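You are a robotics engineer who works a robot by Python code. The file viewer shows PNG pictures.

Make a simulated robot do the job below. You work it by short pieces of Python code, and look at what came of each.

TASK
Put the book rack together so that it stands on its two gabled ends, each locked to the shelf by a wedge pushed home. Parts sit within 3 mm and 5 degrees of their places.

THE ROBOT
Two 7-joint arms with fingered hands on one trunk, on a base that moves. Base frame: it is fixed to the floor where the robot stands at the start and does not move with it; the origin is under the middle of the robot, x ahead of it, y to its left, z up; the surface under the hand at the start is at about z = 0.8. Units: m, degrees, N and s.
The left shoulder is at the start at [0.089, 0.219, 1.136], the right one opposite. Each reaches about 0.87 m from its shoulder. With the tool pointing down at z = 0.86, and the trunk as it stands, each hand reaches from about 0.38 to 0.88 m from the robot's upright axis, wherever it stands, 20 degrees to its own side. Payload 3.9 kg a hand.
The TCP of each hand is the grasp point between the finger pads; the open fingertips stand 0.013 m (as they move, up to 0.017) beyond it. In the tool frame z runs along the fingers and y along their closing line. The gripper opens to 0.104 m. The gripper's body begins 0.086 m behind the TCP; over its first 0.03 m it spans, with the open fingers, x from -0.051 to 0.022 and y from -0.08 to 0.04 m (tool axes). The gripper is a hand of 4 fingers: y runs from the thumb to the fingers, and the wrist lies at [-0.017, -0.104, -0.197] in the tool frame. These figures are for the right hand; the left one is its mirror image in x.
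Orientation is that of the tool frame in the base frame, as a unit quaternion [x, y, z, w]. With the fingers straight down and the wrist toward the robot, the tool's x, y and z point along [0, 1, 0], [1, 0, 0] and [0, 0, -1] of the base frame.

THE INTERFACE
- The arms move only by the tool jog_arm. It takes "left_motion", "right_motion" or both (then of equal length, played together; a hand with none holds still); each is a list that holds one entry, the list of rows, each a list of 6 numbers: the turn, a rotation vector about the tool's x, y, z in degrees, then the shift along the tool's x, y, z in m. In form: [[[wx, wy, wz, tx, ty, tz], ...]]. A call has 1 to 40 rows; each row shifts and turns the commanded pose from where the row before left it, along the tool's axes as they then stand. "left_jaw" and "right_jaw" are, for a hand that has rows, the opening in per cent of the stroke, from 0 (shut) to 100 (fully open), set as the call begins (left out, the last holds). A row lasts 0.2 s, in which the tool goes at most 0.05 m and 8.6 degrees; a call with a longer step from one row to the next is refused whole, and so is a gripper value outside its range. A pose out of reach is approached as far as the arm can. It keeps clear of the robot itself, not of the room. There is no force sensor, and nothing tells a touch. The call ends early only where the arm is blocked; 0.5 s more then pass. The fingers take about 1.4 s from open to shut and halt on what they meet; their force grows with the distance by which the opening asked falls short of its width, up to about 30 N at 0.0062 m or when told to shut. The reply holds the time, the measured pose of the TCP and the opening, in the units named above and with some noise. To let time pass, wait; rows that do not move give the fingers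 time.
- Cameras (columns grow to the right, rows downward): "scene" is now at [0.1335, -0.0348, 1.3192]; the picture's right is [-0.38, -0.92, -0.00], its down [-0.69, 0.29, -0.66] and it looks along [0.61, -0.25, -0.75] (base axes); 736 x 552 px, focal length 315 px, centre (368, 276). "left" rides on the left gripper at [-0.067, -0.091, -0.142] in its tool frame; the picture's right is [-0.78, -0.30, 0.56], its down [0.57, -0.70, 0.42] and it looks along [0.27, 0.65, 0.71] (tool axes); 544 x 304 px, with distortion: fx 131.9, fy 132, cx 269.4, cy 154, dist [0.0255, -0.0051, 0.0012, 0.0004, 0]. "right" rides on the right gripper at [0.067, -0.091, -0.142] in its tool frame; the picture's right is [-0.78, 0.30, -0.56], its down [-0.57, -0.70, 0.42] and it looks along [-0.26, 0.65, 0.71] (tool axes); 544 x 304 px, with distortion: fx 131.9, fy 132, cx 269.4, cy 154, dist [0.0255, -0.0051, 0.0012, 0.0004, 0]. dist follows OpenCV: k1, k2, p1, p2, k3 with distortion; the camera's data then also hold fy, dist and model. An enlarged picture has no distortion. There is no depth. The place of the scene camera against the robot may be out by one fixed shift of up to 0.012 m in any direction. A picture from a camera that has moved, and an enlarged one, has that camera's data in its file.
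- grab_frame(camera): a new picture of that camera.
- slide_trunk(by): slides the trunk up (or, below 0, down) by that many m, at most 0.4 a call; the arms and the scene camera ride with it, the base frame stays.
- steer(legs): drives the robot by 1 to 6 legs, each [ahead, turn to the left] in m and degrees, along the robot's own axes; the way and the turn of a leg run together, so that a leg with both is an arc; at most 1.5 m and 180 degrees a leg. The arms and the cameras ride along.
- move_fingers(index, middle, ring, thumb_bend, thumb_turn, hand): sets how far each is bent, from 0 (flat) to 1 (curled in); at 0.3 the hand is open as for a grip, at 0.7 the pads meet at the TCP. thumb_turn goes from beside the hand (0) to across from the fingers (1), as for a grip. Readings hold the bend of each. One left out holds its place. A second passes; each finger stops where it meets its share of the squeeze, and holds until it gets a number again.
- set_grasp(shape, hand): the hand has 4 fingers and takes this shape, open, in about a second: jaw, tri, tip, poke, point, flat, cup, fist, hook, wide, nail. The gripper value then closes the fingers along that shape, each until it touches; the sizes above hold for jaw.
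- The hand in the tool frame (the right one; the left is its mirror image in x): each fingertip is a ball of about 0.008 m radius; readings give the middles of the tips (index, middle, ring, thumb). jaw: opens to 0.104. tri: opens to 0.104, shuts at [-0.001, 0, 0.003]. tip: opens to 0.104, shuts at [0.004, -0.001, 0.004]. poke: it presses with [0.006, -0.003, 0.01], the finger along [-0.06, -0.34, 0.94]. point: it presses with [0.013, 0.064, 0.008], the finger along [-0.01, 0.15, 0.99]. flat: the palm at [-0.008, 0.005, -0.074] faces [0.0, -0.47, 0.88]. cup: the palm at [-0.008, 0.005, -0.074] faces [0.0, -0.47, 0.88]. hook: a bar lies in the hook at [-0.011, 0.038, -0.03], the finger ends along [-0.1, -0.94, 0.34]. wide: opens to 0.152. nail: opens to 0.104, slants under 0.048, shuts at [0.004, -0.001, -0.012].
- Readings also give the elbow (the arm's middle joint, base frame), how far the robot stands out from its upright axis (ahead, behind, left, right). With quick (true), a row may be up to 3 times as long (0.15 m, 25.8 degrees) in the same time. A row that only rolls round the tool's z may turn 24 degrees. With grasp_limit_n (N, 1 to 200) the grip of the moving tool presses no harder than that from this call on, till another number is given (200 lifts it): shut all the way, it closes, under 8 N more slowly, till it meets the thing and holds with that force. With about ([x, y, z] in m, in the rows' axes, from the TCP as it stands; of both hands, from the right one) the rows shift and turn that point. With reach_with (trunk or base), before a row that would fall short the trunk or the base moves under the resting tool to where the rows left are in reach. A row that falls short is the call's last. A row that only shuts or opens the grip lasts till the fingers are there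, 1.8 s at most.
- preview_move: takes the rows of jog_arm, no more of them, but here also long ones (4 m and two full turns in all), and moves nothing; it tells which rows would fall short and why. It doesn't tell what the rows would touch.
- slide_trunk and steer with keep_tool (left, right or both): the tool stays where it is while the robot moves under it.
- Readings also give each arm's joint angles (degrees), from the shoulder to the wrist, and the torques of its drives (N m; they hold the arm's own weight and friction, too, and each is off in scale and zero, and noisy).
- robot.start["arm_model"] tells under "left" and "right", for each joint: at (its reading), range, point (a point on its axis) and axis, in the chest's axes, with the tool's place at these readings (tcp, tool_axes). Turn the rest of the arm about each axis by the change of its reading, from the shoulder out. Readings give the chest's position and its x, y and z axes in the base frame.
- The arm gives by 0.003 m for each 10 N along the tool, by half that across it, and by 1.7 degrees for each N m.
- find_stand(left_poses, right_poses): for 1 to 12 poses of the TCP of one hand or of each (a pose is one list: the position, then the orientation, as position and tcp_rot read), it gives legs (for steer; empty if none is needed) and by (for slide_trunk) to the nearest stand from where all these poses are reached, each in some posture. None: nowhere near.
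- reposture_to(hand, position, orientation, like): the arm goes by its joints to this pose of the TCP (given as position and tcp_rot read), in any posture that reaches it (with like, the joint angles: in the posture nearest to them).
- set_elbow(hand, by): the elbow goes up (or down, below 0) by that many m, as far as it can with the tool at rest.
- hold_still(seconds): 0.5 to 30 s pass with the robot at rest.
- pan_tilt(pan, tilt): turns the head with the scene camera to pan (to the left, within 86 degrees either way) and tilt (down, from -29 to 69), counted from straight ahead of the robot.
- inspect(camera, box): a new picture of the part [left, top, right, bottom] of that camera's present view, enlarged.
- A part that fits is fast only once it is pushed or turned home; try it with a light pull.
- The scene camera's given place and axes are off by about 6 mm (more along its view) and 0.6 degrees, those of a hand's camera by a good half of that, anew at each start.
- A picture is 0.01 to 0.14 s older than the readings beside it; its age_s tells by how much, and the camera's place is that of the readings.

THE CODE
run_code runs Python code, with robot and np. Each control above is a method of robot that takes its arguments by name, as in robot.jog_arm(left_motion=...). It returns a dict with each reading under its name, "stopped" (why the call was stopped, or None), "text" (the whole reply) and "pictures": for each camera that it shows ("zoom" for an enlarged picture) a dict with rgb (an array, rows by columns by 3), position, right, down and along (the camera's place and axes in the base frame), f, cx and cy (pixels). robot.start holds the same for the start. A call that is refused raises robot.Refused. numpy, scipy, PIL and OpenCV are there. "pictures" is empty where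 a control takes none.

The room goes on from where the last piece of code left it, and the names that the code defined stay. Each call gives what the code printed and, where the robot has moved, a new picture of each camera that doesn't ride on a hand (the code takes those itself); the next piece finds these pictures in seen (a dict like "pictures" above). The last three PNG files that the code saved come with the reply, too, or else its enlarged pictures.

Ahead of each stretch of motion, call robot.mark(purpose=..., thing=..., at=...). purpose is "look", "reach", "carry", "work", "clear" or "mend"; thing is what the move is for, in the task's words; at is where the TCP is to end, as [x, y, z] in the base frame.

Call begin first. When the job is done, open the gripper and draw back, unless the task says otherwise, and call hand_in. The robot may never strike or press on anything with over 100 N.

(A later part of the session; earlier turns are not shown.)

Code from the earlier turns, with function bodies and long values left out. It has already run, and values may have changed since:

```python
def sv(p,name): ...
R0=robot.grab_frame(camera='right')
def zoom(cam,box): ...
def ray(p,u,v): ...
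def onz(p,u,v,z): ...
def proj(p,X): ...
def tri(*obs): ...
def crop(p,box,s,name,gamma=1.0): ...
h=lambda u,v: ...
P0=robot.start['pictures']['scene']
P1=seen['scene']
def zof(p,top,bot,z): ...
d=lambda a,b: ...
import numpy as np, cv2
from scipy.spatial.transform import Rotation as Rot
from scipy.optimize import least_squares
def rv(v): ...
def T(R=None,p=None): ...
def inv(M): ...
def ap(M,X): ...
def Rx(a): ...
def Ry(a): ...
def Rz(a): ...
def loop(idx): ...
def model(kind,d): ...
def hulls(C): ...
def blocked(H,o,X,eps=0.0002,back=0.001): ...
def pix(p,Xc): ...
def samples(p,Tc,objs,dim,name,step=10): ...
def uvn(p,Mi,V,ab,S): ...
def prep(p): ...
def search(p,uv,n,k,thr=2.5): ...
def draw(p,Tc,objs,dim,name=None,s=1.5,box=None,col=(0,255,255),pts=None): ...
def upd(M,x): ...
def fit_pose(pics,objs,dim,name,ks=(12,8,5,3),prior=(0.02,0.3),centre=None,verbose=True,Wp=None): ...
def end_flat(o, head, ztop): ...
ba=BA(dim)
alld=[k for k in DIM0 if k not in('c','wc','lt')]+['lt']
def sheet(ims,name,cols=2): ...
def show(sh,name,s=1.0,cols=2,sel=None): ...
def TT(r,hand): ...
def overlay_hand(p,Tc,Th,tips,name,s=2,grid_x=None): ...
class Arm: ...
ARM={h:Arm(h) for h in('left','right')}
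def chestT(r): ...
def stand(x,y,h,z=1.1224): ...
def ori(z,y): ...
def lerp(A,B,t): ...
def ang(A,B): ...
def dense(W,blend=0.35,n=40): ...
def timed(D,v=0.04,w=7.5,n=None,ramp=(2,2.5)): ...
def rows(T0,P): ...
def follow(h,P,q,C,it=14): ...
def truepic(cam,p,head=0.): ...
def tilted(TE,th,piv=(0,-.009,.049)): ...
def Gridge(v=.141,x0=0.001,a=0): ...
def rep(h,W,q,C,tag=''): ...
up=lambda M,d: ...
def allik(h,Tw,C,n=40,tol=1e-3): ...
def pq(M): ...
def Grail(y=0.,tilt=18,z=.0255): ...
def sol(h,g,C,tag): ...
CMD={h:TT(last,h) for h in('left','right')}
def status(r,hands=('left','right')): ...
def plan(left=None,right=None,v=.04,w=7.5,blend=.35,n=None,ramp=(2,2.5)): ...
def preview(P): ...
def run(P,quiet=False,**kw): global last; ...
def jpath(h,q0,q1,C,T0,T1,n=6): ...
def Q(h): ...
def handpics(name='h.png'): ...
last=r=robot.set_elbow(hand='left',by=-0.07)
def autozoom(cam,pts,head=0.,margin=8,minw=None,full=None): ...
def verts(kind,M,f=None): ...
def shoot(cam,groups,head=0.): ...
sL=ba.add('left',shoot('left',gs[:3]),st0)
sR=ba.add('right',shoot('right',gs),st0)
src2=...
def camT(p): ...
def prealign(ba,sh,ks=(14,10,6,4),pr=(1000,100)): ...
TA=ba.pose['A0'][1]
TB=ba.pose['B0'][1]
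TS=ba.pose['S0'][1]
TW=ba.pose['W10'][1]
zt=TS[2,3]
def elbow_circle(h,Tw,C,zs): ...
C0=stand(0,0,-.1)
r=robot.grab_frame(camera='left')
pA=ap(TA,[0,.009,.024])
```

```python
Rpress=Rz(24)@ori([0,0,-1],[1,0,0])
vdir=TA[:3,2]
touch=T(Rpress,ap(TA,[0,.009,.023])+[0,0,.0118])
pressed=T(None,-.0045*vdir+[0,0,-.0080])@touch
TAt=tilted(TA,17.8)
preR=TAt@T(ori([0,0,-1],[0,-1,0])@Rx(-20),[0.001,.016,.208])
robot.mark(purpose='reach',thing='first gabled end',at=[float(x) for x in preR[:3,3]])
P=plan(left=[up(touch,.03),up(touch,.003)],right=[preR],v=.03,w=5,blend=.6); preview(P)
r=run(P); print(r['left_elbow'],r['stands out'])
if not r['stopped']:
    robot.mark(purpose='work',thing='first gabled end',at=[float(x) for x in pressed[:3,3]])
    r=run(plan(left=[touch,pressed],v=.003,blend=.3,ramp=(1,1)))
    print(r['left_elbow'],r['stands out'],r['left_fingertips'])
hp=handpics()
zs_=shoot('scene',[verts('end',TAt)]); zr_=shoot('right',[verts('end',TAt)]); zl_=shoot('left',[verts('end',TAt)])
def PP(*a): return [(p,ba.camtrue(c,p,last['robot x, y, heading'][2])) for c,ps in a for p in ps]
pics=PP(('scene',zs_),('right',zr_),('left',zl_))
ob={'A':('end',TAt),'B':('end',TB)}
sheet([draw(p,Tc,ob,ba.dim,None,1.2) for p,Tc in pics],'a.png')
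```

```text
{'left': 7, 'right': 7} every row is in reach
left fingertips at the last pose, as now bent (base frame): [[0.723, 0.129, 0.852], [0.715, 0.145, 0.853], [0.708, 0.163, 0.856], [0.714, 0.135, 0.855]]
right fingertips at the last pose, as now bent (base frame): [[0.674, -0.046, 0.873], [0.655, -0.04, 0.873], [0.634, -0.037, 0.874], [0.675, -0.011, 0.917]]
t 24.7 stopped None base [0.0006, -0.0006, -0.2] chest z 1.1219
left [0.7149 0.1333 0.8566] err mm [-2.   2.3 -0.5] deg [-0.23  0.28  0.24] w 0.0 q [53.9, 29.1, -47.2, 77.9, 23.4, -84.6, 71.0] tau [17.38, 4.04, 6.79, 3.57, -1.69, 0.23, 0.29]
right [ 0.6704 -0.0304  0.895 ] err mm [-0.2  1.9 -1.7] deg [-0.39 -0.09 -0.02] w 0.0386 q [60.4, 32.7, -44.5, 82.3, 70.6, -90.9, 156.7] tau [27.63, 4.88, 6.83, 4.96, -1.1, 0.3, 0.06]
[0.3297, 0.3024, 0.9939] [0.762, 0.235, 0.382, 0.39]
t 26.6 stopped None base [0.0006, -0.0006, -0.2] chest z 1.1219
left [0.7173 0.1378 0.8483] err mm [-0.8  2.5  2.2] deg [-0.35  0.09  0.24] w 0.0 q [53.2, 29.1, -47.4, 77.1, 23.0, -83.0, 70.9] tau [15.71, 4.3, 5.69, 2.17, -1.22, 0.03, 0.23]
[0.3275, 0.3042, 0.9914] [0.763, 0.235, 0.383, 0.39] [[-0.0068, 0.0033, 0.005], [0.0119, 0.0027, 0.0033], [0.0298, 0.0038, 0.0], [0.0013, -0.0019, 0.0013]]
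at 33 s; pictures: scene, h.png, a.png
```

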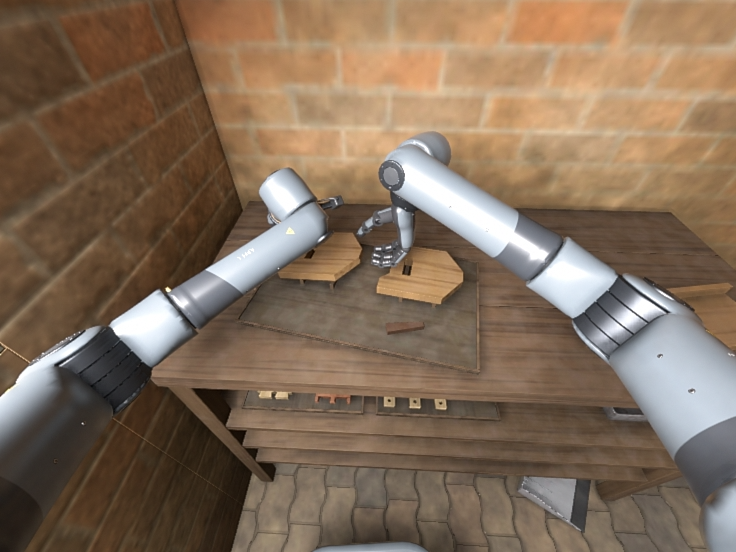

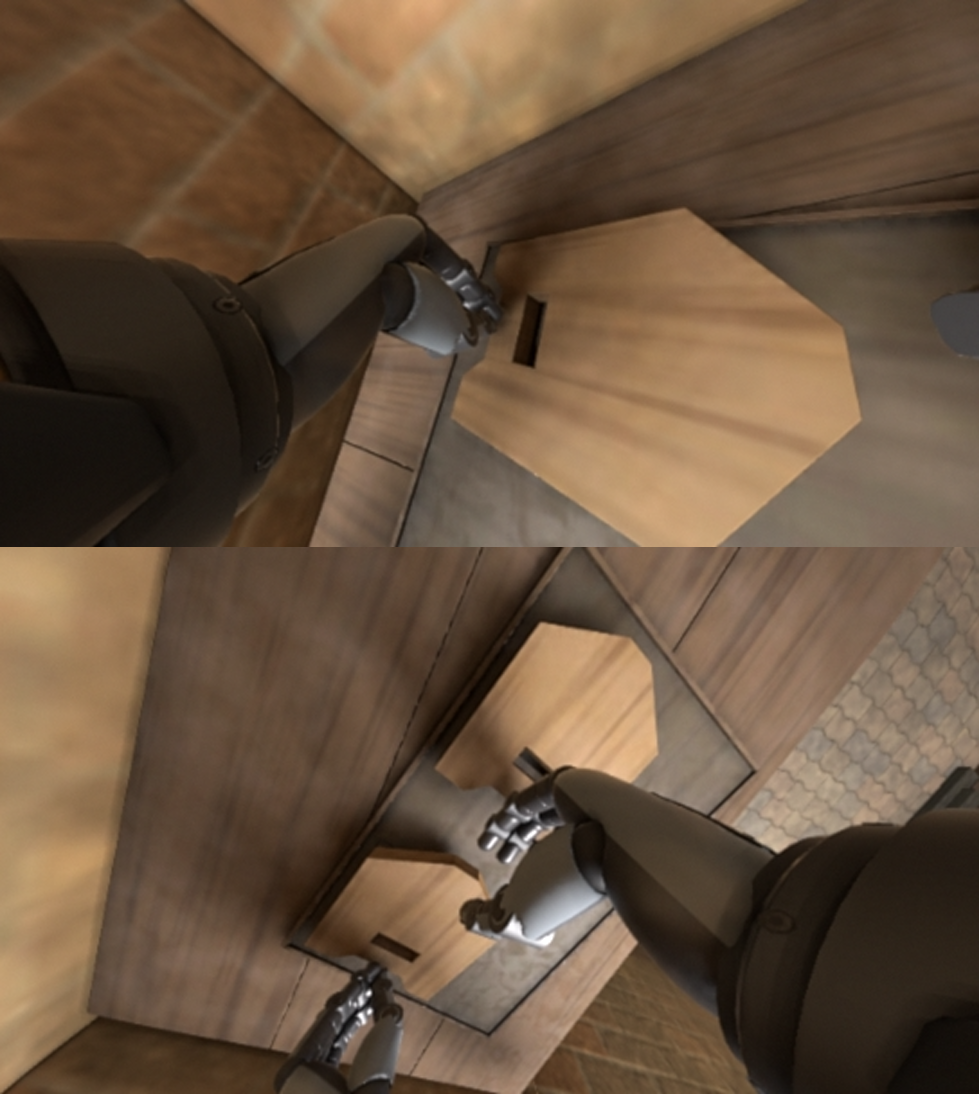

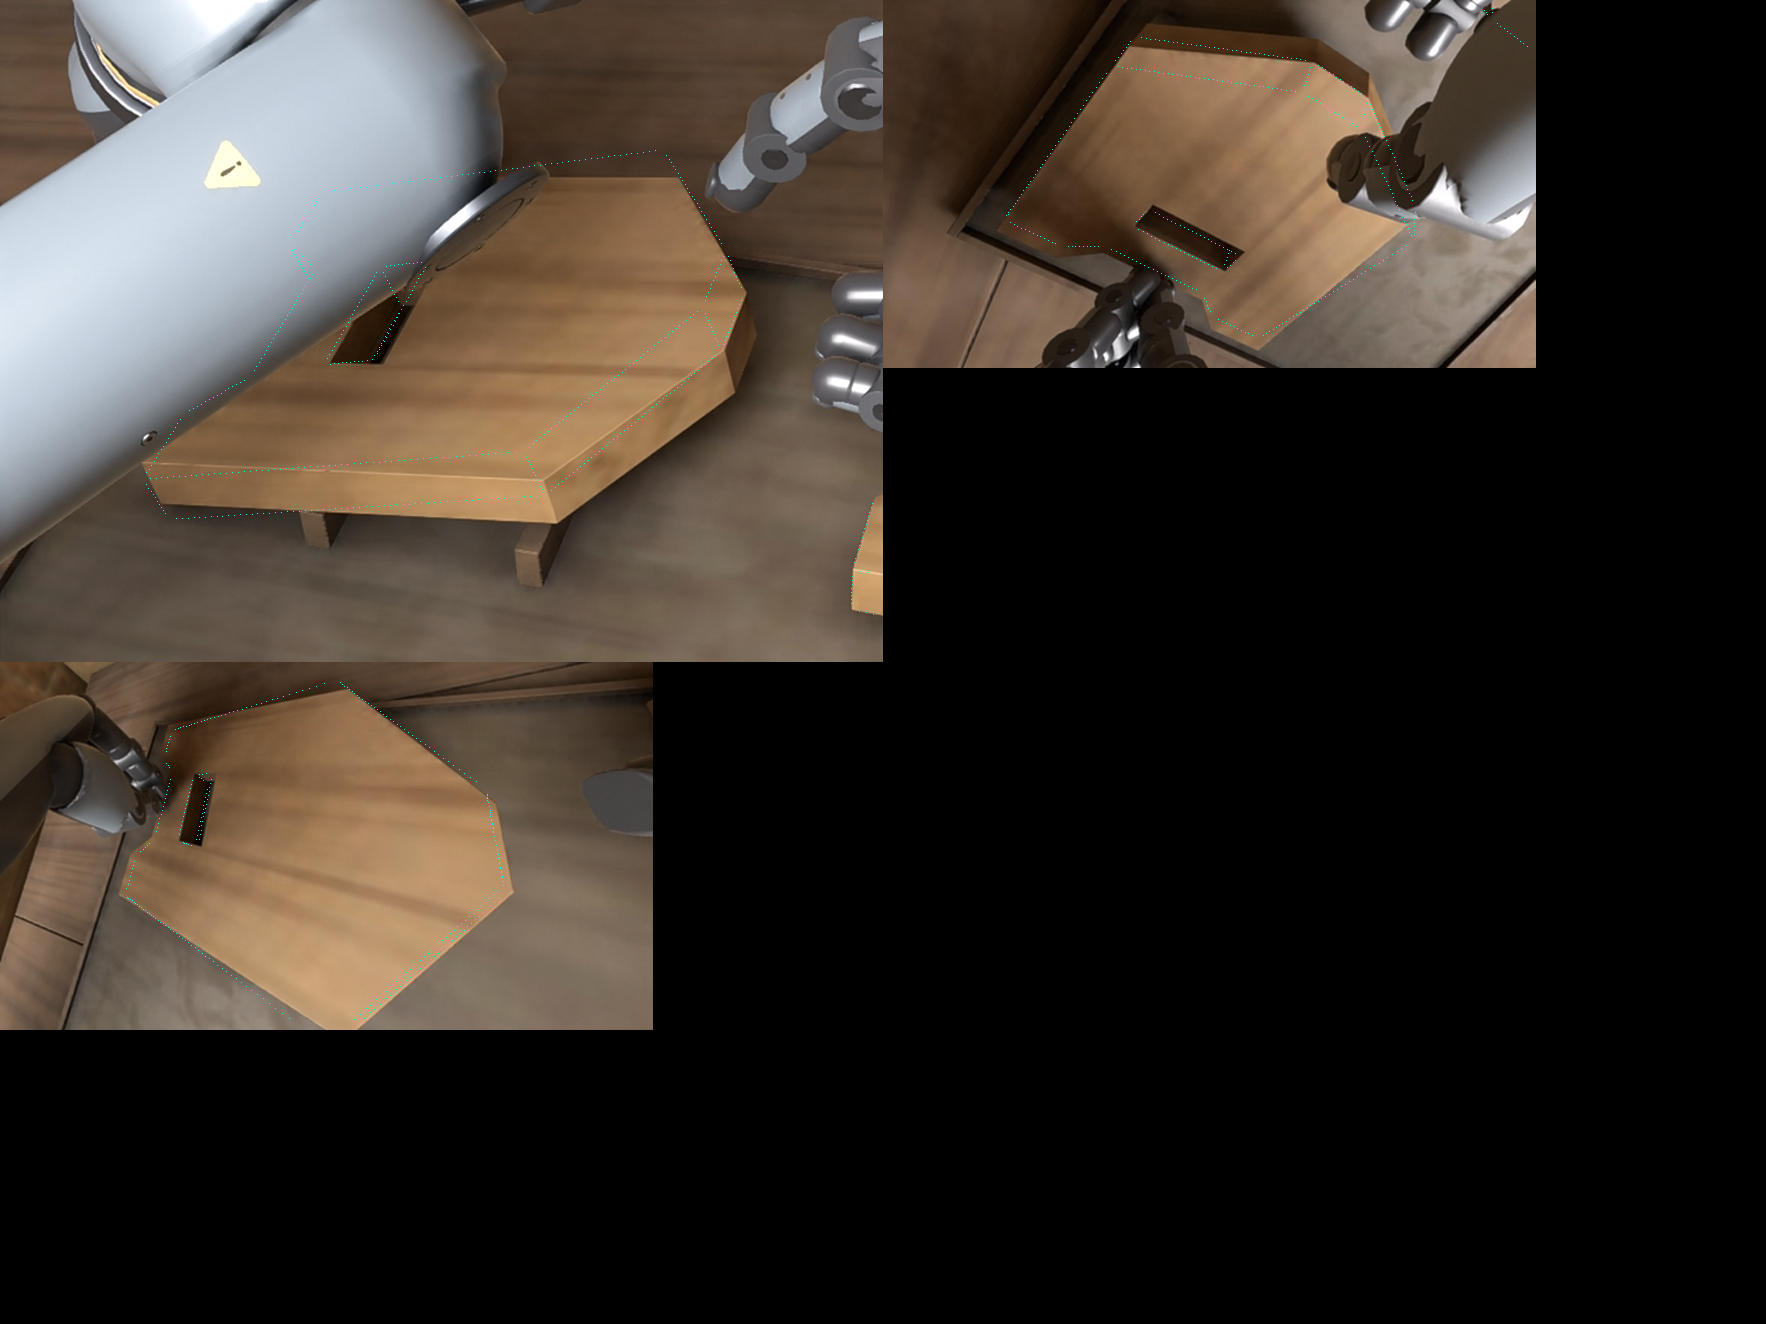

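```python
def score(pics,ob,name,k=3):
    tot=0;n=0
    for p,Tc in pics:
        ab,S=samples(p,Tc,ob,ba.dim,name)
        if len(S)==0: continue
        uv,nn=uvn(p,inv(Tc)@ob[name][1],model(ob[name][0],ba.dim)[0],ab,S);q,ok,g=search(p,uv,nn,k);tot+=ok.sum();n+=len(S)
    return tot/max(n,1)
best=max(np.arange(4,18,1.),key=lambda t:score(pics,{'A':('end',tilted(TA,t))},'A')); print(best)
ob['A']=('end',tilted(TA,best)); TAn=fit_pose(pics,ob,ba.dim,'A',ks=(8,5,3)); ob['A']=('end',TAn)
print('tilt',np.degrees(np.arcsin(TAn[2,2])),'rel',np.round((inv(TA)@TAn)@[0,-.009,.049,1],4),np.degrees(Rot.from_matrix((inv(TA)@TAn)[:3,:3]).as_rotvec()))
print('tips in end frame',ap(inv(TAn)@TT(last,'left'),last['left_fingertips'])*1e3)
z=autozoom('right',ap(TT(last,'left'),last['left_fingertips']),minw=70); 
overlay_hand(z,ba.camtrue('right',z),TT(last,'left'),last['left_fingertips'],'b.png',2);
```

```text
10.0
A n 416 med 0.62 in 0.88 sd mm [0.09 0.08 0.08] deg [0.07 0.07 0.07] moved [-0.   0.4 -0. ] [0.1 0.1 0. ]
tilt 9.86565086896247 rel [-0.0001 -0.0086  0.0489  1.    ] [-9.8744  0.1203  0.0358]
tips in end frame [[  5.5632  14.3932  23.1583]
 [ -6.9861  18.362    9.7529]
 [-17.7211  23.9895  -3.8707]
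 [ -3.6408  18.5082  20.9915]]
at 35 s; pictures: b.png
```

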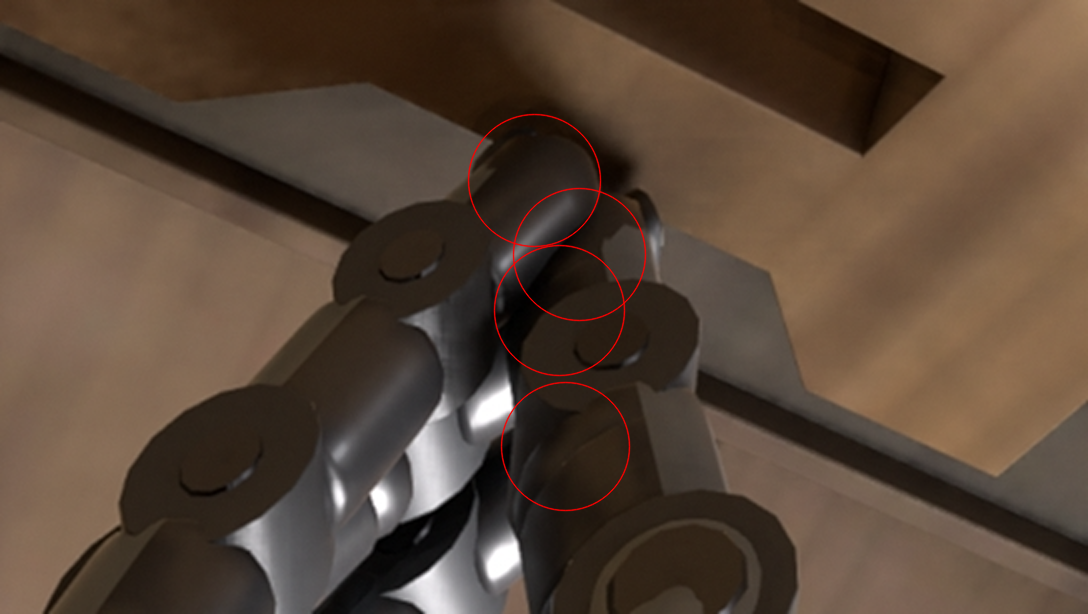

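```python
CMD['left']=T(None,[-.0012,.0025,-.0003])@CMD['left']; CMD['right']=T(None,[-.0002,.0015,-.0012])@CMD['right']
tgt=T(None,-.001*vdir+[0,0,-.0047])@CMD['left']
robot.mark(purpose='work',thing='first gabled end',at=[float(x) for x in tgt[:3,3]])
r=run(plan(left=[tgt],v=.002,ramp=(1,1)))
def look_end(name,guess,others,cams=('scene','right','left'),ks=(8,5,3)):
    pics=PP(*[(c,shoot(c,[verts('end',guess[0])])) for c in cams])
    best=max(guess,key=lambda g:score(pics,{name:('end',g)},name))
    ob=dict(others); ob[name]=('end',best); M=fit_pose(pics,ob,ba.dim,name,ks=ks); ob[name]=('end',M)
    sheet([draw(p,Tc,ob,ba.dim,None,1.0) for p,Tc in pics],'a.png'); return M,pics
TAn,pics=look_end('A',[tilted(TA,t) for t in (16,12,13,14,15,17,18)],{'B':('end',TB)})
print('tilt',np.degrees(np.arcsin(TAn[2,2])),'rel',np.round((inv(TA)@TAn)@[0,-.009,.049,1],4),np.degrees(Rot.from_matrix((inv(TA)@TAn)[:3,:3]).as_rotvec()))
print('tips in end frame',ap(inv(TAn)@TT(last,'left'),last['left_fingertips'])*1e3)
```

```text
t 37.0 stopped None base [0.0006, -0.0006, -0.2] chest z 1.1221
left [0.7191 0.1397 0.8447] err mm [1.9 0.9 3.6] deg [-0.35  0.09  0.34] w 0.0 q [53.0, 29.0, -47.6, 76.6, 22.7, -82.4, 71.0] tau [15.97, 1.42, 5.05, 3.05, -0.72, 0.36, 0.26]
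A n 427 med 0.59 in 0.84 sd mm [0.09 0.08 0.06] deg [0.06 0.07 0.1 ] moved [-0.   0.7  0. ] [-1.1 -0.   0.1]
tilt 19.130824622823667 rel [-0.     -0.0085  0.0491  1.    ] [-19.1396  -0.0332   0.0586]
tips in end frame [[  6.6405  15.5842  23.6505]
 [ -5.9662  21.65    11.1119]
 [-16.7598  29.3893  -1.3826]
 [ -2.5729  19.9873  22.2133]]
at 41 s; pictures: scene, a.png
```

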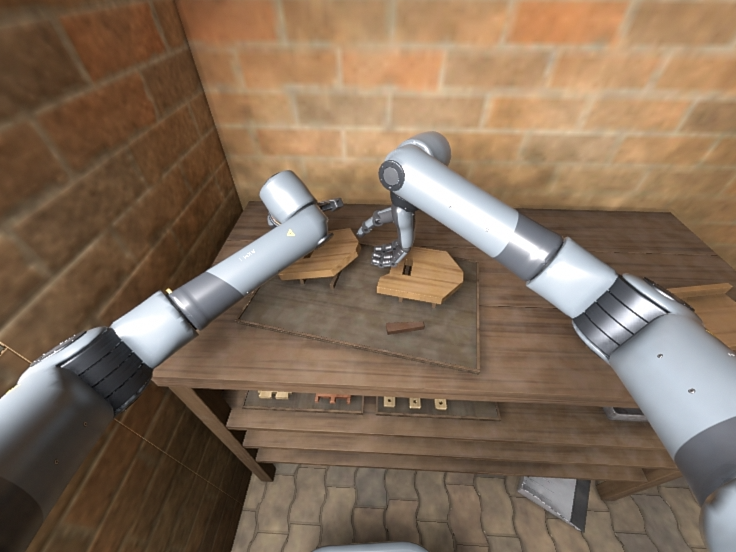

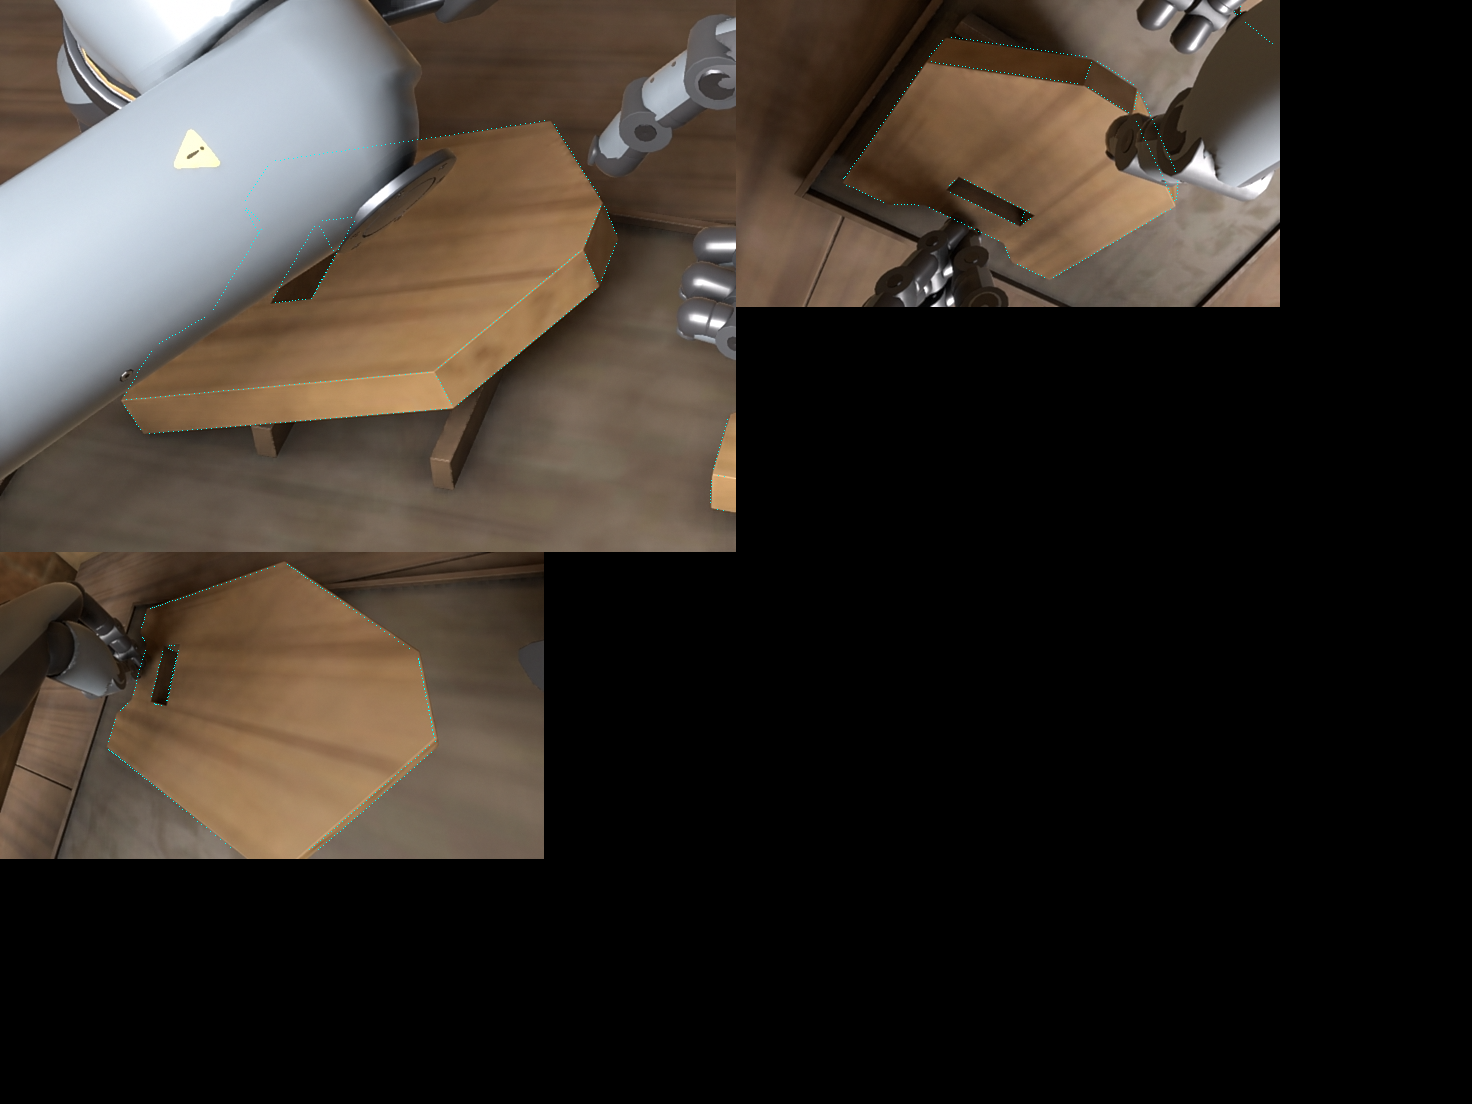

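```python
def handcaps(hand,w=0.038):
    s=1 if hand=='right' else -1; y=w/2+.008; k=(y-.008)/.052
    ch=[[(.012,.028,-.08),(.010,.030+.027*k,-.034),(.008,y,.004)],[(-.011,.030,-.086),(-.011,.038+.027*k,-.036),(-.011,y,.004)],[(-.038,.026,-.082),(-.034,.030+.027*k,-.036),(-.031,y,0.)],
        [(.005,-.01,-.095),(.003,-.026-.014*k,-.045),(0,-y,.003)]]
    P=[]
    for c in ch:
        c=np.array(c)*[s,1,1]
        for t in np.linspace(0,1,6): P.append((c[0]*(1-t)+c[1]*t,.0115)); P.append((c[1]*(1-t)+c[2]*t,.0105-.0025*t))
    for x in(-.038,-.015,.01):
        for t in np.linspace(0,1,5): P.append((np.array([s*x,.025-.085*t,-.085-.055*t]),.015+.015*t))
    P.append((np.array([s*.067,-.091,-.142]),.028)); P.append((np.array([s*.04,-.08,-.15]),.02)); P.append((np.array([-s*.017,-.104,-.197]),.06))
    return np.array([p for p,_ in P]),np.array([r for _,r in P])
def clear(hand,M,kind,To,w=.038):
    P,R=handcaps(hand,w);X=ap(inv(To)@M,P)
    return min(((X@eq[:,:3].T+eq[:,3]).max(1)-R).min() for eq in hulls(model(kind,ba.dim)[2]))
def Gr(v,n,a,x0=.001): return T(ori([0,0,-1],[0,-1,0])@Rx(-a),[x0,n,v])
gA=TAn@Gr(.143,.0005,1)
P=plan(right=[TAn@Gr(.184,.003,11),TAn@Gr(.162,.002,4),gA],v=.014,w=3.5,blend=.5)
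for M in P['right']:
    X,R=handcaps('right'); print(np.round([clear('right',M,'end',TB)*1e3,clear('right',M,'end',TAn)*1e3,((ap(M,X)[:,2]-R).min()-.8093)*1e3],1),end='')
preview(P); print(elbow_circle('right',gA,C0,[1.03]))
```

```text
[21.6 18.2 52.6][15.9 16.  47.1][ 6.6  5.9 39.5][ 5.5  7.1 31.4][ 4.9  7.8 24.3][ 6.8  8.8 17. ][ 6.2  9.4 12.7][ 7.9  9.6 11.2]{'right': 8} every row is in reach
right fingertips at the last pose, as now bent (base frame): [[0.693, 0.016, 0.838], [0.674, 0.021, 0.838], [0.653, 0.024, 0.838], [0.689, 0.036, 0.89]]
[([0.341, -0.318, 1.03], [60, 35, -54, 80, 81, -65, 153], np.float64(0.0))]
at 43 s; pictures: scene
```

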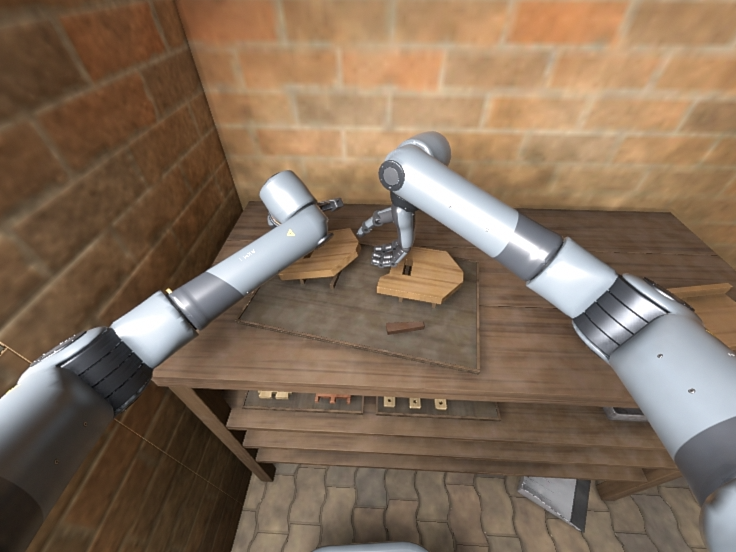

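```python
robot.mark(purpose='reach',thing='first gabled end',at=[float(x) for x in gA[:3,3]])
r=run(P)
if not r['stopped']:
    r=run({'right':[CMD['right']]},right_jaw=0)
    print(r['right_fingertips'],r['right_bend'])
    TAg,pics=look_end('A',[TAn],{'B':('end',TB)})
    print('tilt',np.degrees(np.arcsin(TAg[2,2])),'tips in end frame',ap(inv(TAg)@TT(last,'right'),last['right_fingertips'])*1e3)
```

```text
t 45.9 stopped None base [0.0006, -0.0006, -0.2] chest z 1.1206
right [0.6849 0.0245 0.8661] err mm [-1.7  1.1  1.5] deg [-0.24  0.16 -0.17] w 0.0386 q [53.8, 28.0, -42.1, 79.2, 71.1, -73.0, 151.7] tau [27.65, 4.54, 6.71, 6.75, -0.77, 0.48, 0.1]
t 48.2 stopped None base [0.0006, -0.0006, -0.2] chest z 1.1205
right [0.6852 0.0245 0.8661] err mm [-1.4  1.1  1.5] deg [-0.42  0.05  0.02] w 0.0144 q [53.8, 28.0, -42.1, 79.2, 70.9, -73.0, 151.7] tau [28.34, 4.24, 6.28, 7.31, -0.74, 0.4, 0.15]
[[0.008, 0.0166, 0.0039], [-0.011, 0.0181, 0.0028], [-0.0307, 0.017, 0.0006], [-0.0003, -0.0097, 0.002]] [0.63, 0.63, 0.62, 0.67, 1.0]
A n 401 med 0.35 in 0.95 sd mm [0.07 0.06 0.05] deg [0.05 0.06 0.06] moved [ 0.4 -0.4  0.3] [-0.  -0.2 -0.1]
tilt 19.15772769890376 tips in end frame [[  7.1353 -14.1529 139.0175]
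 [-11.8576 -15.6688 140.2139]
 [-31.5531 -14.5603 142.4492]
 [ -1.2202  12.1666 140.3053]]
at 52 s; pictures: scene, a.png
```

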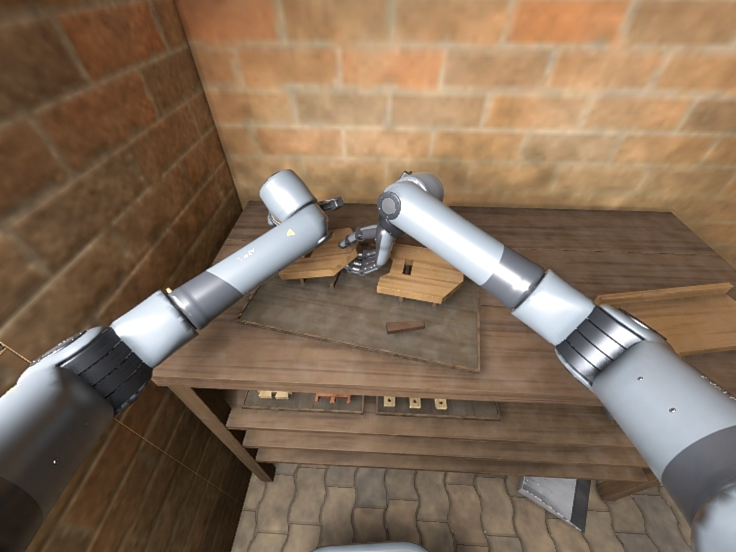

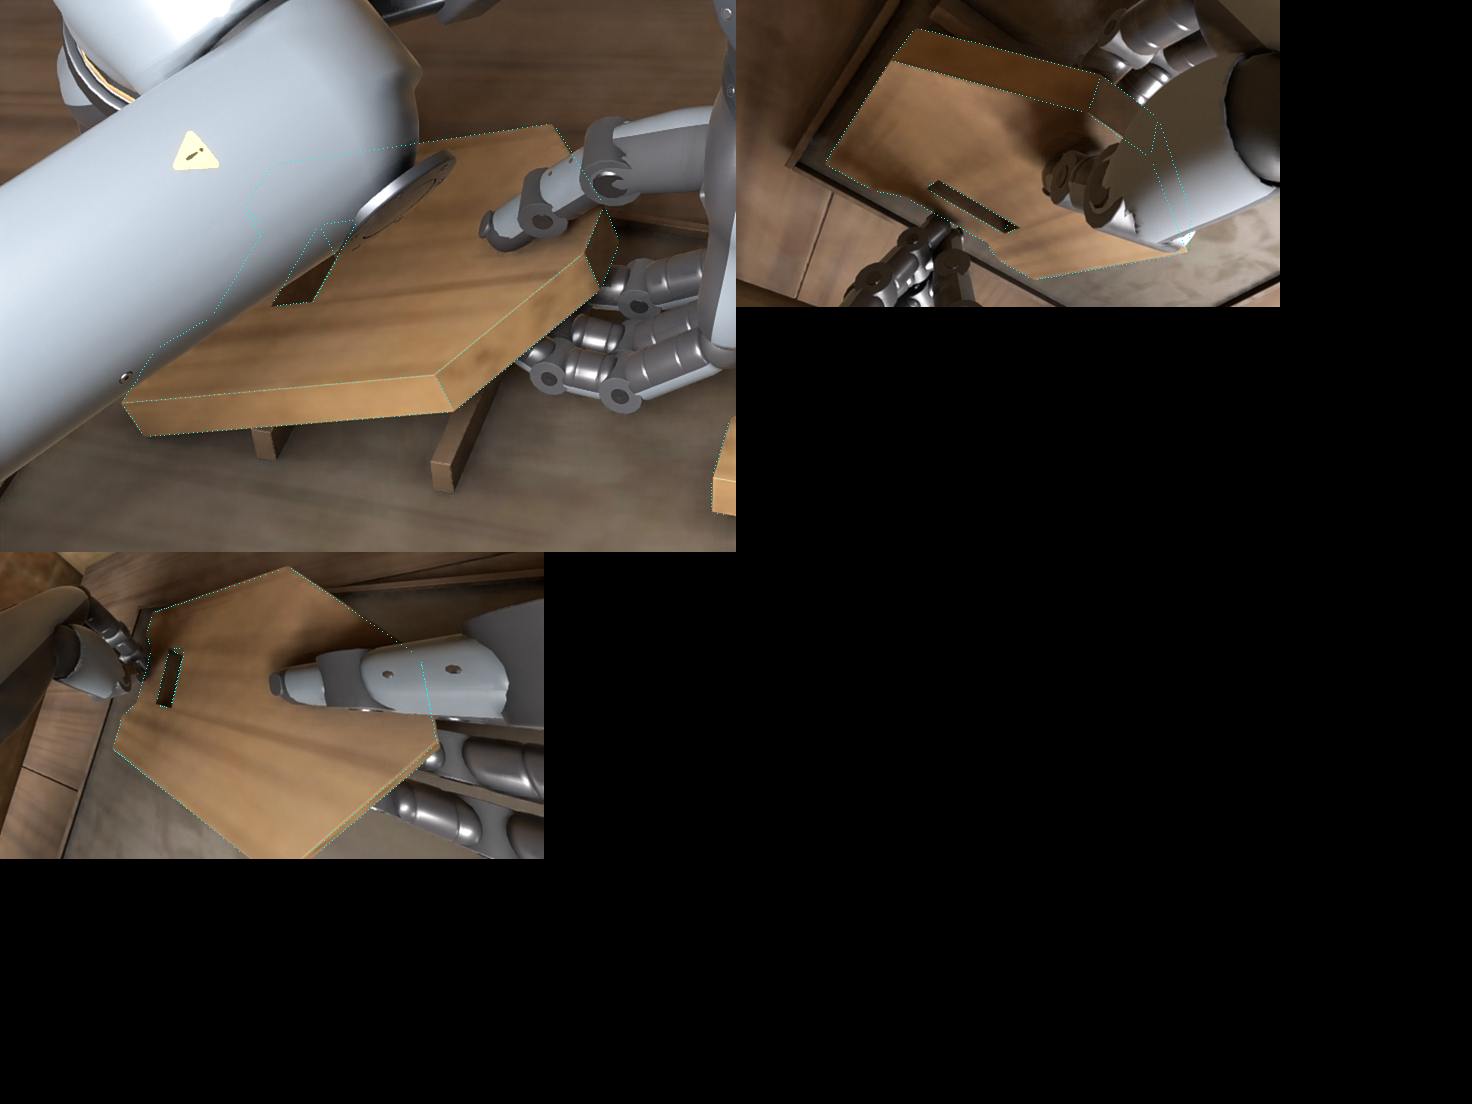

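```python
GA=inv(TT(last,'right'))@TAg   # end in the tool frame
Pn=truepic('scene',seen['scene'],-.2)
print('dustpan',[np.round(onz(Pn,*q,z),3) for q,z in(((585,531),0.0),((520,492),0.03),((590,479),0.0))])
print('leg',onz(Pn,610,498,0),onz(Pn,268,482,0))
R0t=truepic('right',R0['pictures']['right']);P0t=truepic('scene',P0);P1t=truepic('scene',P1)
print('base outline R0',[np.round(onz(R0t,u/2,v/2,.2475),3) for u,v in[(10,400),(60,402),(170,445),(192,475),(180,515),(110,590)]],'low',[np.round(onz(R0t,u/2,v/2,.1),3) for u,v in[(200,452),(215,480),(200,510)]])
print('cabinet',tri((P1t,272,181),(P0t,677,131)))
def best_q(h,Tw,C,q0,zmin=1.0):
    A=ARM[h];mid=A.rng.mean(1);half=(A.rng[:,1]-A.rng[:,0])/2
    def f(q):
        F,P,_=A.fk(q,True);F=C@F
        return np.r_[100*(F[:3,3]-Tw[:3,3]),25*Rot.from_matrix(F[:3,:3]@Tw[:3,:3].T).as_rotvec(),10*min(0,ap(C,P[3])[2]-zmin),.3*((q-mid)/half)**3]
    o=least_squares(f,np.clip(q0,A.rng[:,0]+1,A.rng[:,1]-1),bounds=(A.rng[:,0],A.rng[:,1])); return o.x,np.linalg.norm(o.fun[:6])*10
gB=tilted(TB,19)@Gr(.143,0,1)
gW=T(Rz(3.5)@ori([0,0,-1],[1,0,0]),ap(TW,[0,0,.017])+[0,0,.006])
TRk=T(Rz(0),[0.52,-0.56,zt]); endR=TRk@T(Rz(180),[0,-.159,0]); endL=TRk@T(None,[0,.159,0])
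for st in[(0,-.35,0),(0,-.40,0),(0,-.45,0),(0,-.45,10),(0,-.35,-8),(.03,-.40,0)]:
    C=stand(*st); print(st)
    for nm,h_,g,q0 in(('B',"right",gB,[54,20,-42,79,71,-73,152]),('W1','right',gW,[60,10,-50,70,40,-80,60]),('rail','left',TS@Grail(),[89,12,-89,82,70,-77,102]),('endR','right',endR@Gridge(),[32,77,-19,113,115,-81,-51])):
        q,e=best_q(h_,g,C,np.array(q0,float)); print('   ',nm,np.round(q).astype(int),'err %.1f'%e)
```

```text
dustpan [array([ 0.243, -0.723,  0.   ]), array([ 0.354, -0.538,  0.03 ]), array([ 0.386, -0.82 ,  0.   ])]
leg [ 0.3267 -0.8584  0.    ] [0.4305 0.3434 0.    ]
base outline R0 [array([0.202, 0.154, 0.248]), array([0.227, 0.099, 0.248]), array([ 0.227, -0.1  ,  0.248]), array([ 0.195, -0.177,  0.248]), array([ 0.134, -0.216,  0.248]), array([ 0.017, -0.218,  0.248])] low [array([ 0.225, -0.117,  0.1  ]), array([ 0.186, -0.191,  0.1  ]), array([ 0.128, -0.215,  0.1  ])]
cabinet (array([ 0.6691, -1.2659,  0.9113]), array([0.014, 0.014]))
(0, -0.35, 0)
    B [ 59  20 -55  84  65 -66 170] err 0.1
    W1 [ 87   3 -93  82  47 -76 104] err 0.0
    rail [ 97 -23 -93  27  87 -69  77] err 9.2
    endR [ 40  84 -29  92 125 -87 -72] err 0.0
(0, -0.4, 0)
    B [ 61  11 -55  75  61 -66 171] err 0.1
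    W1 [ 91  -8 -94  67  52 -73 102] err 0.0
    rail [ 93  -6 -89  53  77 -73  86] err 0.1
    endR [ 40  82 -29  99 122 -84 -65] err 0.0
(0, -0.45, 0)
    B [ 63  -1 -50  63  55 -67 168] err 0.1
    W1 [ 96 -23 -97  45  63 -67  96] err 0.3
    rail [ 91   7 -89  71  73 -73  91] err 0.0
    endR [ 42  79 -30 104 119 -80 -58] err 0.0
(0, -0.45, 10)
    B [ 52  10 -43  78  49 -73 172] err 0.8
    W1 [ 89  -5 -93  64  53 -75 104] err 0.0
    rail [ 95 -11 -89  52  78 -70  81] err 0.1
    endR [  8  86   3 109 121 -81 -58] err 0.0
(0, -0.35, -8)
    B [ 62   6 -54  72  64 -68 163] err 0.0
    W1 [ 91  -8 -94  73  51 -72 100] err 0.0
    rail [ 92  -5 -88  48  77 -74  88] err 0.1
    endR [ 59  73 -46  86 123 -87 -72] err 0.0
(0.03, -0.4, 0)
    B [ 53   9 -50  83  53 -72 172] err 0.8
    W1 [ 92  -7 -94  74  53 -76 107] err 0.0
    rail [ 94  -2 -90  64  76 -73  93] err 0.0
    endR [ 29  85 -18 105 123 -83 -63] err 0.0
at 52 s; pictures: none, as the robot has not moved
```

```python
def follow2(h,P,C,q=None):
    q=Q(h) if q is None else q; out=[];el=[]
    for p in P:
        q,e=ARM[h].ik(inv(C)@p,q,it=8,centre=0); out.append(q); el.append(np.r_[ap(C,ARM[h].fk(q,True)[1][3]),e])
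    return np.array(out),np.array(el)
def pad(P,h,before=0,after=0):
    P[h]=[CMD[h]]*before+P[h]; P[h]=P[h]+[P[h][-1]]*after
def equal(P):
    n=max(len(p) for p in P.values())
    for h in P: P[h]=P[h]+[P[h][-1]]*(n-len(P[h]))
    return P
def hh(ML,MR,wl=.02,wr=.02):
    a,ra=handcaps('left',wl);b,rb=handcaps('right',wr);a=ap(ML,a);b=ap(MR,b)
    return (np.linalg.norm(a[:,None]-b[None],axis=2)-ra[:,None]-rb[None]).min()
Ltuck=T(Rz(12)@ori([0,0,-1],[1,0,0]),[0.635,0.05,1.075])
PL=plan(left=[up(CMD['left'],.05),T(Rz(20)@ori([0,0,-1],[1,0,0]),[.69,.11,1.0]),Ltuck],v=.035,blend=.5)
Cc=chestT(last)
endHold=T(Rz(180),[0.46,-0.36,0.935])
Rhold=endHold@inv(GA)
l1=T(None,[-.008,-.025,.075])@CMD['right']
q1,_=ARM['right'].ik(inv(Cc)@l1,Q('right'),centre=0); q2,e=best_q('right',Rhold,Cc,np.array([30,80,-20,110,118,-85,-55.])); print(q1,q2,e)
W=[l1]+jpath('right',q1,q2,Cc,l1,Rhold,6)
PR=plan(right=W,v=.035,w=7.5,blend=.5)
P={**PL,**PR}; pad(P,'right',before=3); equal(P)
QL,EL=follow2('left',P['left'],Cc); QR,ER=follow2('right',P['right'],Cc)
for i in range(0,len(P['left']),2):
    E=P['right'][i]@GA; V=verts('end',E)
    print(i,np.round(P['right'][i][:3,3],3),'low',round(V[:,2].min(),3),'maxx',round(V[:,0].max(),2),'Lhand-board %.0f'%(1e3*clear('left',P['left'][i],'end',E,.03)),'hh %.0f'%(1e3*hh(P['left'][i],P['right'][i])),'Lelbow',np.round(EL[i],3),np.round(QL[i][5]),np.round(QR[i]))
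preview(P);
```

```text
[ 55.3359  32.9067 -35.7884  86.1661  74.5863 -81.1767 154.2343] [ 34.7903  95.1605  -9.8601  97.9593 137.476  -96.3159 -62.4819] 0.030565967154908436
0 [0.687 0.023 0.865] low 0.808 maxx 0.8 Lhand-board 2 hh 60 Lelbow [0.328 0.305 0.991 0.   ] -83.0 [ 54.  28. -42.  79.  72. -72. 151.]
2 [0.687 0.023 0.865] low 0.808 maxx 0.8 Lhand-board 52 hh 68 Lelbow [0.338 0.31  1.013 0.   ] -89.0 [ 54.  28. -42.  79.  72. -72. 151.]
4 [0.683 0.012 0.898] low 0.841 maxx 0.79 Lhand-board 74 hh 68 Lelbow [0.347 0.314 1.04  0.   ] -95.0 [ 54.  31. -40.  83.  73. -76. 153.]
6 [ 0.671 -0.023  0.943] low 0.882 maxx 0.77 Lhand-board 88 hh 90 Lelbow [0.356 0.317 1.072 0.   ] -99.0 [ 57.  41. -40.  88.  83. -77. 145.]
8 [ 0.658 -0.062  0.949] low 0.878 maxx 0.73 Lhand-board 119 hh 127 Lelbow [0.362 0.316 1.104 0.   ] -102.0 [ 56.  47. -40.  89.  90. -77. 126.]
10 [ 0.641 -0.1    0.957] low 0.874 maxx 0.71 Lhand-board 117 hh 156 Lelbow [0.364 0.314 1.118 0.   ] -103.0 [ 54.  52. -37.  90.  94. -79. 107.]
12 [ 0.621 -0.137  0.966] low 0.869 maxx 0.68 Lhand-board 80 hh 167 Lelbow [0.364 0.314 1.118 0.   ] -103.0 [ 52.  56. -34.  90.  98. -81.  89.]
14 [ 0.6   -0.172  0.976] low 0.865 maxx 0.65 Lhand-board 110 hh 170 Lelbow [0.364 0.314 1.118 0.   ] -103.0 [ 50.  60. -30.  91. 102. -84.  71.]
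16 [ 0.578 -0.206  0.986] low 0.86 maxx 0.61 Lhand-board 150 hh 182 Lelbow [0.364 0.314 1.118 0.   ] -103.0 [ 47.  64. -27.  92. 106. -86.  54.]
18 [ 0.558 -0.237  0.997] low 0.858 maxx 0.59 Lhand-board 189 hh 201 Lelbow [0.364 0.314 1.118 0.   ] -103.0 [ 45.  67. -23.  93. 109. -88.  38.]
20 [ 0.538 -0.266  1.008] low 0.858 maxx 0.57 Lhand-board 186 hh 229 Lelbow [0.364 0.314 1.118 0.   ] -103.0 [ 43.  70. -20.  93. 113. -91.  22.]
22 [ 0.519 -0.291  1.02 ] low 0.862 maxx 0.55 Lhand-board 174 hh 249 Lelbow [0.364 0.314 1.118 0.   ] -103.0 [ 41.  74. -16.  94. 116. -93.   6.]
24 [ 0.503 -0.314  1.032] low 0.871 maxx 0.55 Lhand-board 181 hh 251 Lelbow [0.364 0.314 1.118 0.   ] -103.0 [ 38.  77. -12.  95. 119. -95.  -9.]
26 [ 0.488 -0.332  1.044] low 0.885 maxx 0.55 Lhand-board 243 hh 256 Lelbow [0.364 0.314 1.118 0.   ] -103.0 [ 36.  80.  -8.  96. 122. -97. -23.]
28 [ 0.476 -0.347  1.058] low 0.903 maxx 0.55 Lhand-board 281 hh 265 Lelbow [0.364 0.314 1.118 0.   ] -103.0 [ 34.  82.  -4.  97. 126. -99. -37.]
30 [ 0.465 -0.358  1.072] low 0.925 maxx 0.54 Lhand-board 291 hh 271 Lelbow [0.364 0.314 1.118 0.   ] -103.0 [  31.   85.   -0.   98.  129. -102.  -51.]
32 [ 0.461 -0.363  1.078] low 0.935 maxx 0.53 Lhand-board 289 hh 273 Lelbow [0.364 0.314 1.118 0.   ] -103.0 [  30.   86.    2.   99.  130. -102.  -57.]
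{'left': 33, 'right': 33} every row is in reach
left fingertips at the last pose, as now bent (base frame): [[0.641, 0.045, 1.071], [0.637, 0.063, 1.071], [0.634, 0.082, 1.075], [0.634, 0.053, 1.074]]
right fingertips at the last pose, as now bent (base frame): [[0.452, -0.344, 1.076], [0.471, -0.343, 1.078], [0.491, -0.343, 1.081], [0.46, -0.372, 1.078]]
at 55 s; pictures: scene
```

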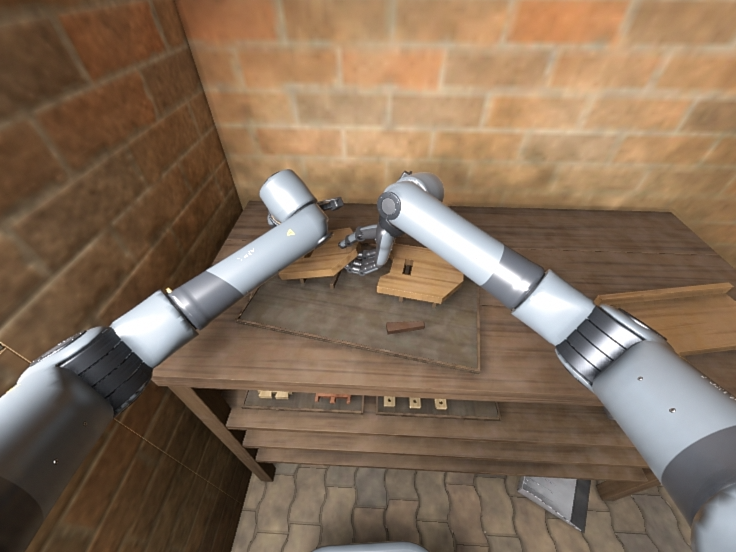

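```python
l1=T(None,[-.012,-.035,.11])@CMD['right']
PR=plan(right=[up(CMD['right'],.04),l1],v=.025,blend=.5)
P={**PL,**PR}; pad(P,'right',before=3); equal(P)
print([round(1e3*clear('left',a,'end',b@GA,.03)) for a,b in zip(P['left'],P['right'])],[round(1e3*hh(a,b)) for a,b in zip(P['left'],P['right'])])
robot.mark(purpose='carry',thing='first gabled end',at=[float(x) for x in l1[:3,3]])
r=run(P,left_jaw=36); print(r['left_elbow'],r['stands out'],r['right_fingertips'])
g=TT(last,'right')@GA
TAg,pics=look_end('A',[g@T(None,[0,0,.14])@T(Rx(a))@T(None,[0,0,-.14]) for a in (0,-2,-4,-6,-9,-12,2)],{'B':('end',TB)},cams=('scene','right'))
GA2=inv(TT(last,'right'))@TAg; print('slip',np.degrees(Rot.from_matrix((inv(GA)@GA2)[:3,:3]).as_rotvec()),(inv(GA2)@[0,0,0,1]-inv(GA)@[0,0,0,1])*1e3)
hp=handpics()
```

```text
[2, 24, 52, 71, 78, 79, 80, 80, 82, 87, 90] [60, 71, 68, 64, 60, 57, 58, 58, 59, 61, 62]
t 58.1 stopped None base [0.0006, -0.0006, -0.2] chest z 1.1234
left [0.6363 0.0513 1.0741] err mm [ 1.3  1.3 -0.9] deg [-0.31 -0.19  0.09] w 0.036 q [68.3, 28.0, -37.1, 96.7, 34.7, -110.1, 64.5] tau [16.79, 3.21, 6.69, 2.09, -1.46, 0.3, 0.31]
right [ 0.6749 -0.0108  0.974 ] err mm [ 0.3  0.8 -0.6] deg [-0.5   0.19 -0.17] w 0.0134 q [57.3, 34.9, -34.3, 88.6, 76.6, -84.5, 156.6] tau [29.38, 4.9, 7.81, 6.38, -0.73, 1.01, 0.03]
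[0.3673, 0.278, 1.0652] [0.726, 0.235, 0.352, 0.408] [[0.008, 0.0166, 0.0039], [-0.0108, 0.0176, 0.0028], [-0.0318, 0.0166, 0.0001], [0.001, -0.0111, 0.0027]]
A n 344 med 0.28 in 0.97 sd mm [0.1  0.05 0.09] deg [0.03 0.06 0.04] moved [-0.3  0.4 -0.6] [-0.3 -0.  -3.5]
slip [-4.31   -0.1619 -3.4686] [ 0.2673 -1.0443  0.7726  0.    ]
at 58 s; pictures: scene, a.png, h.png
```

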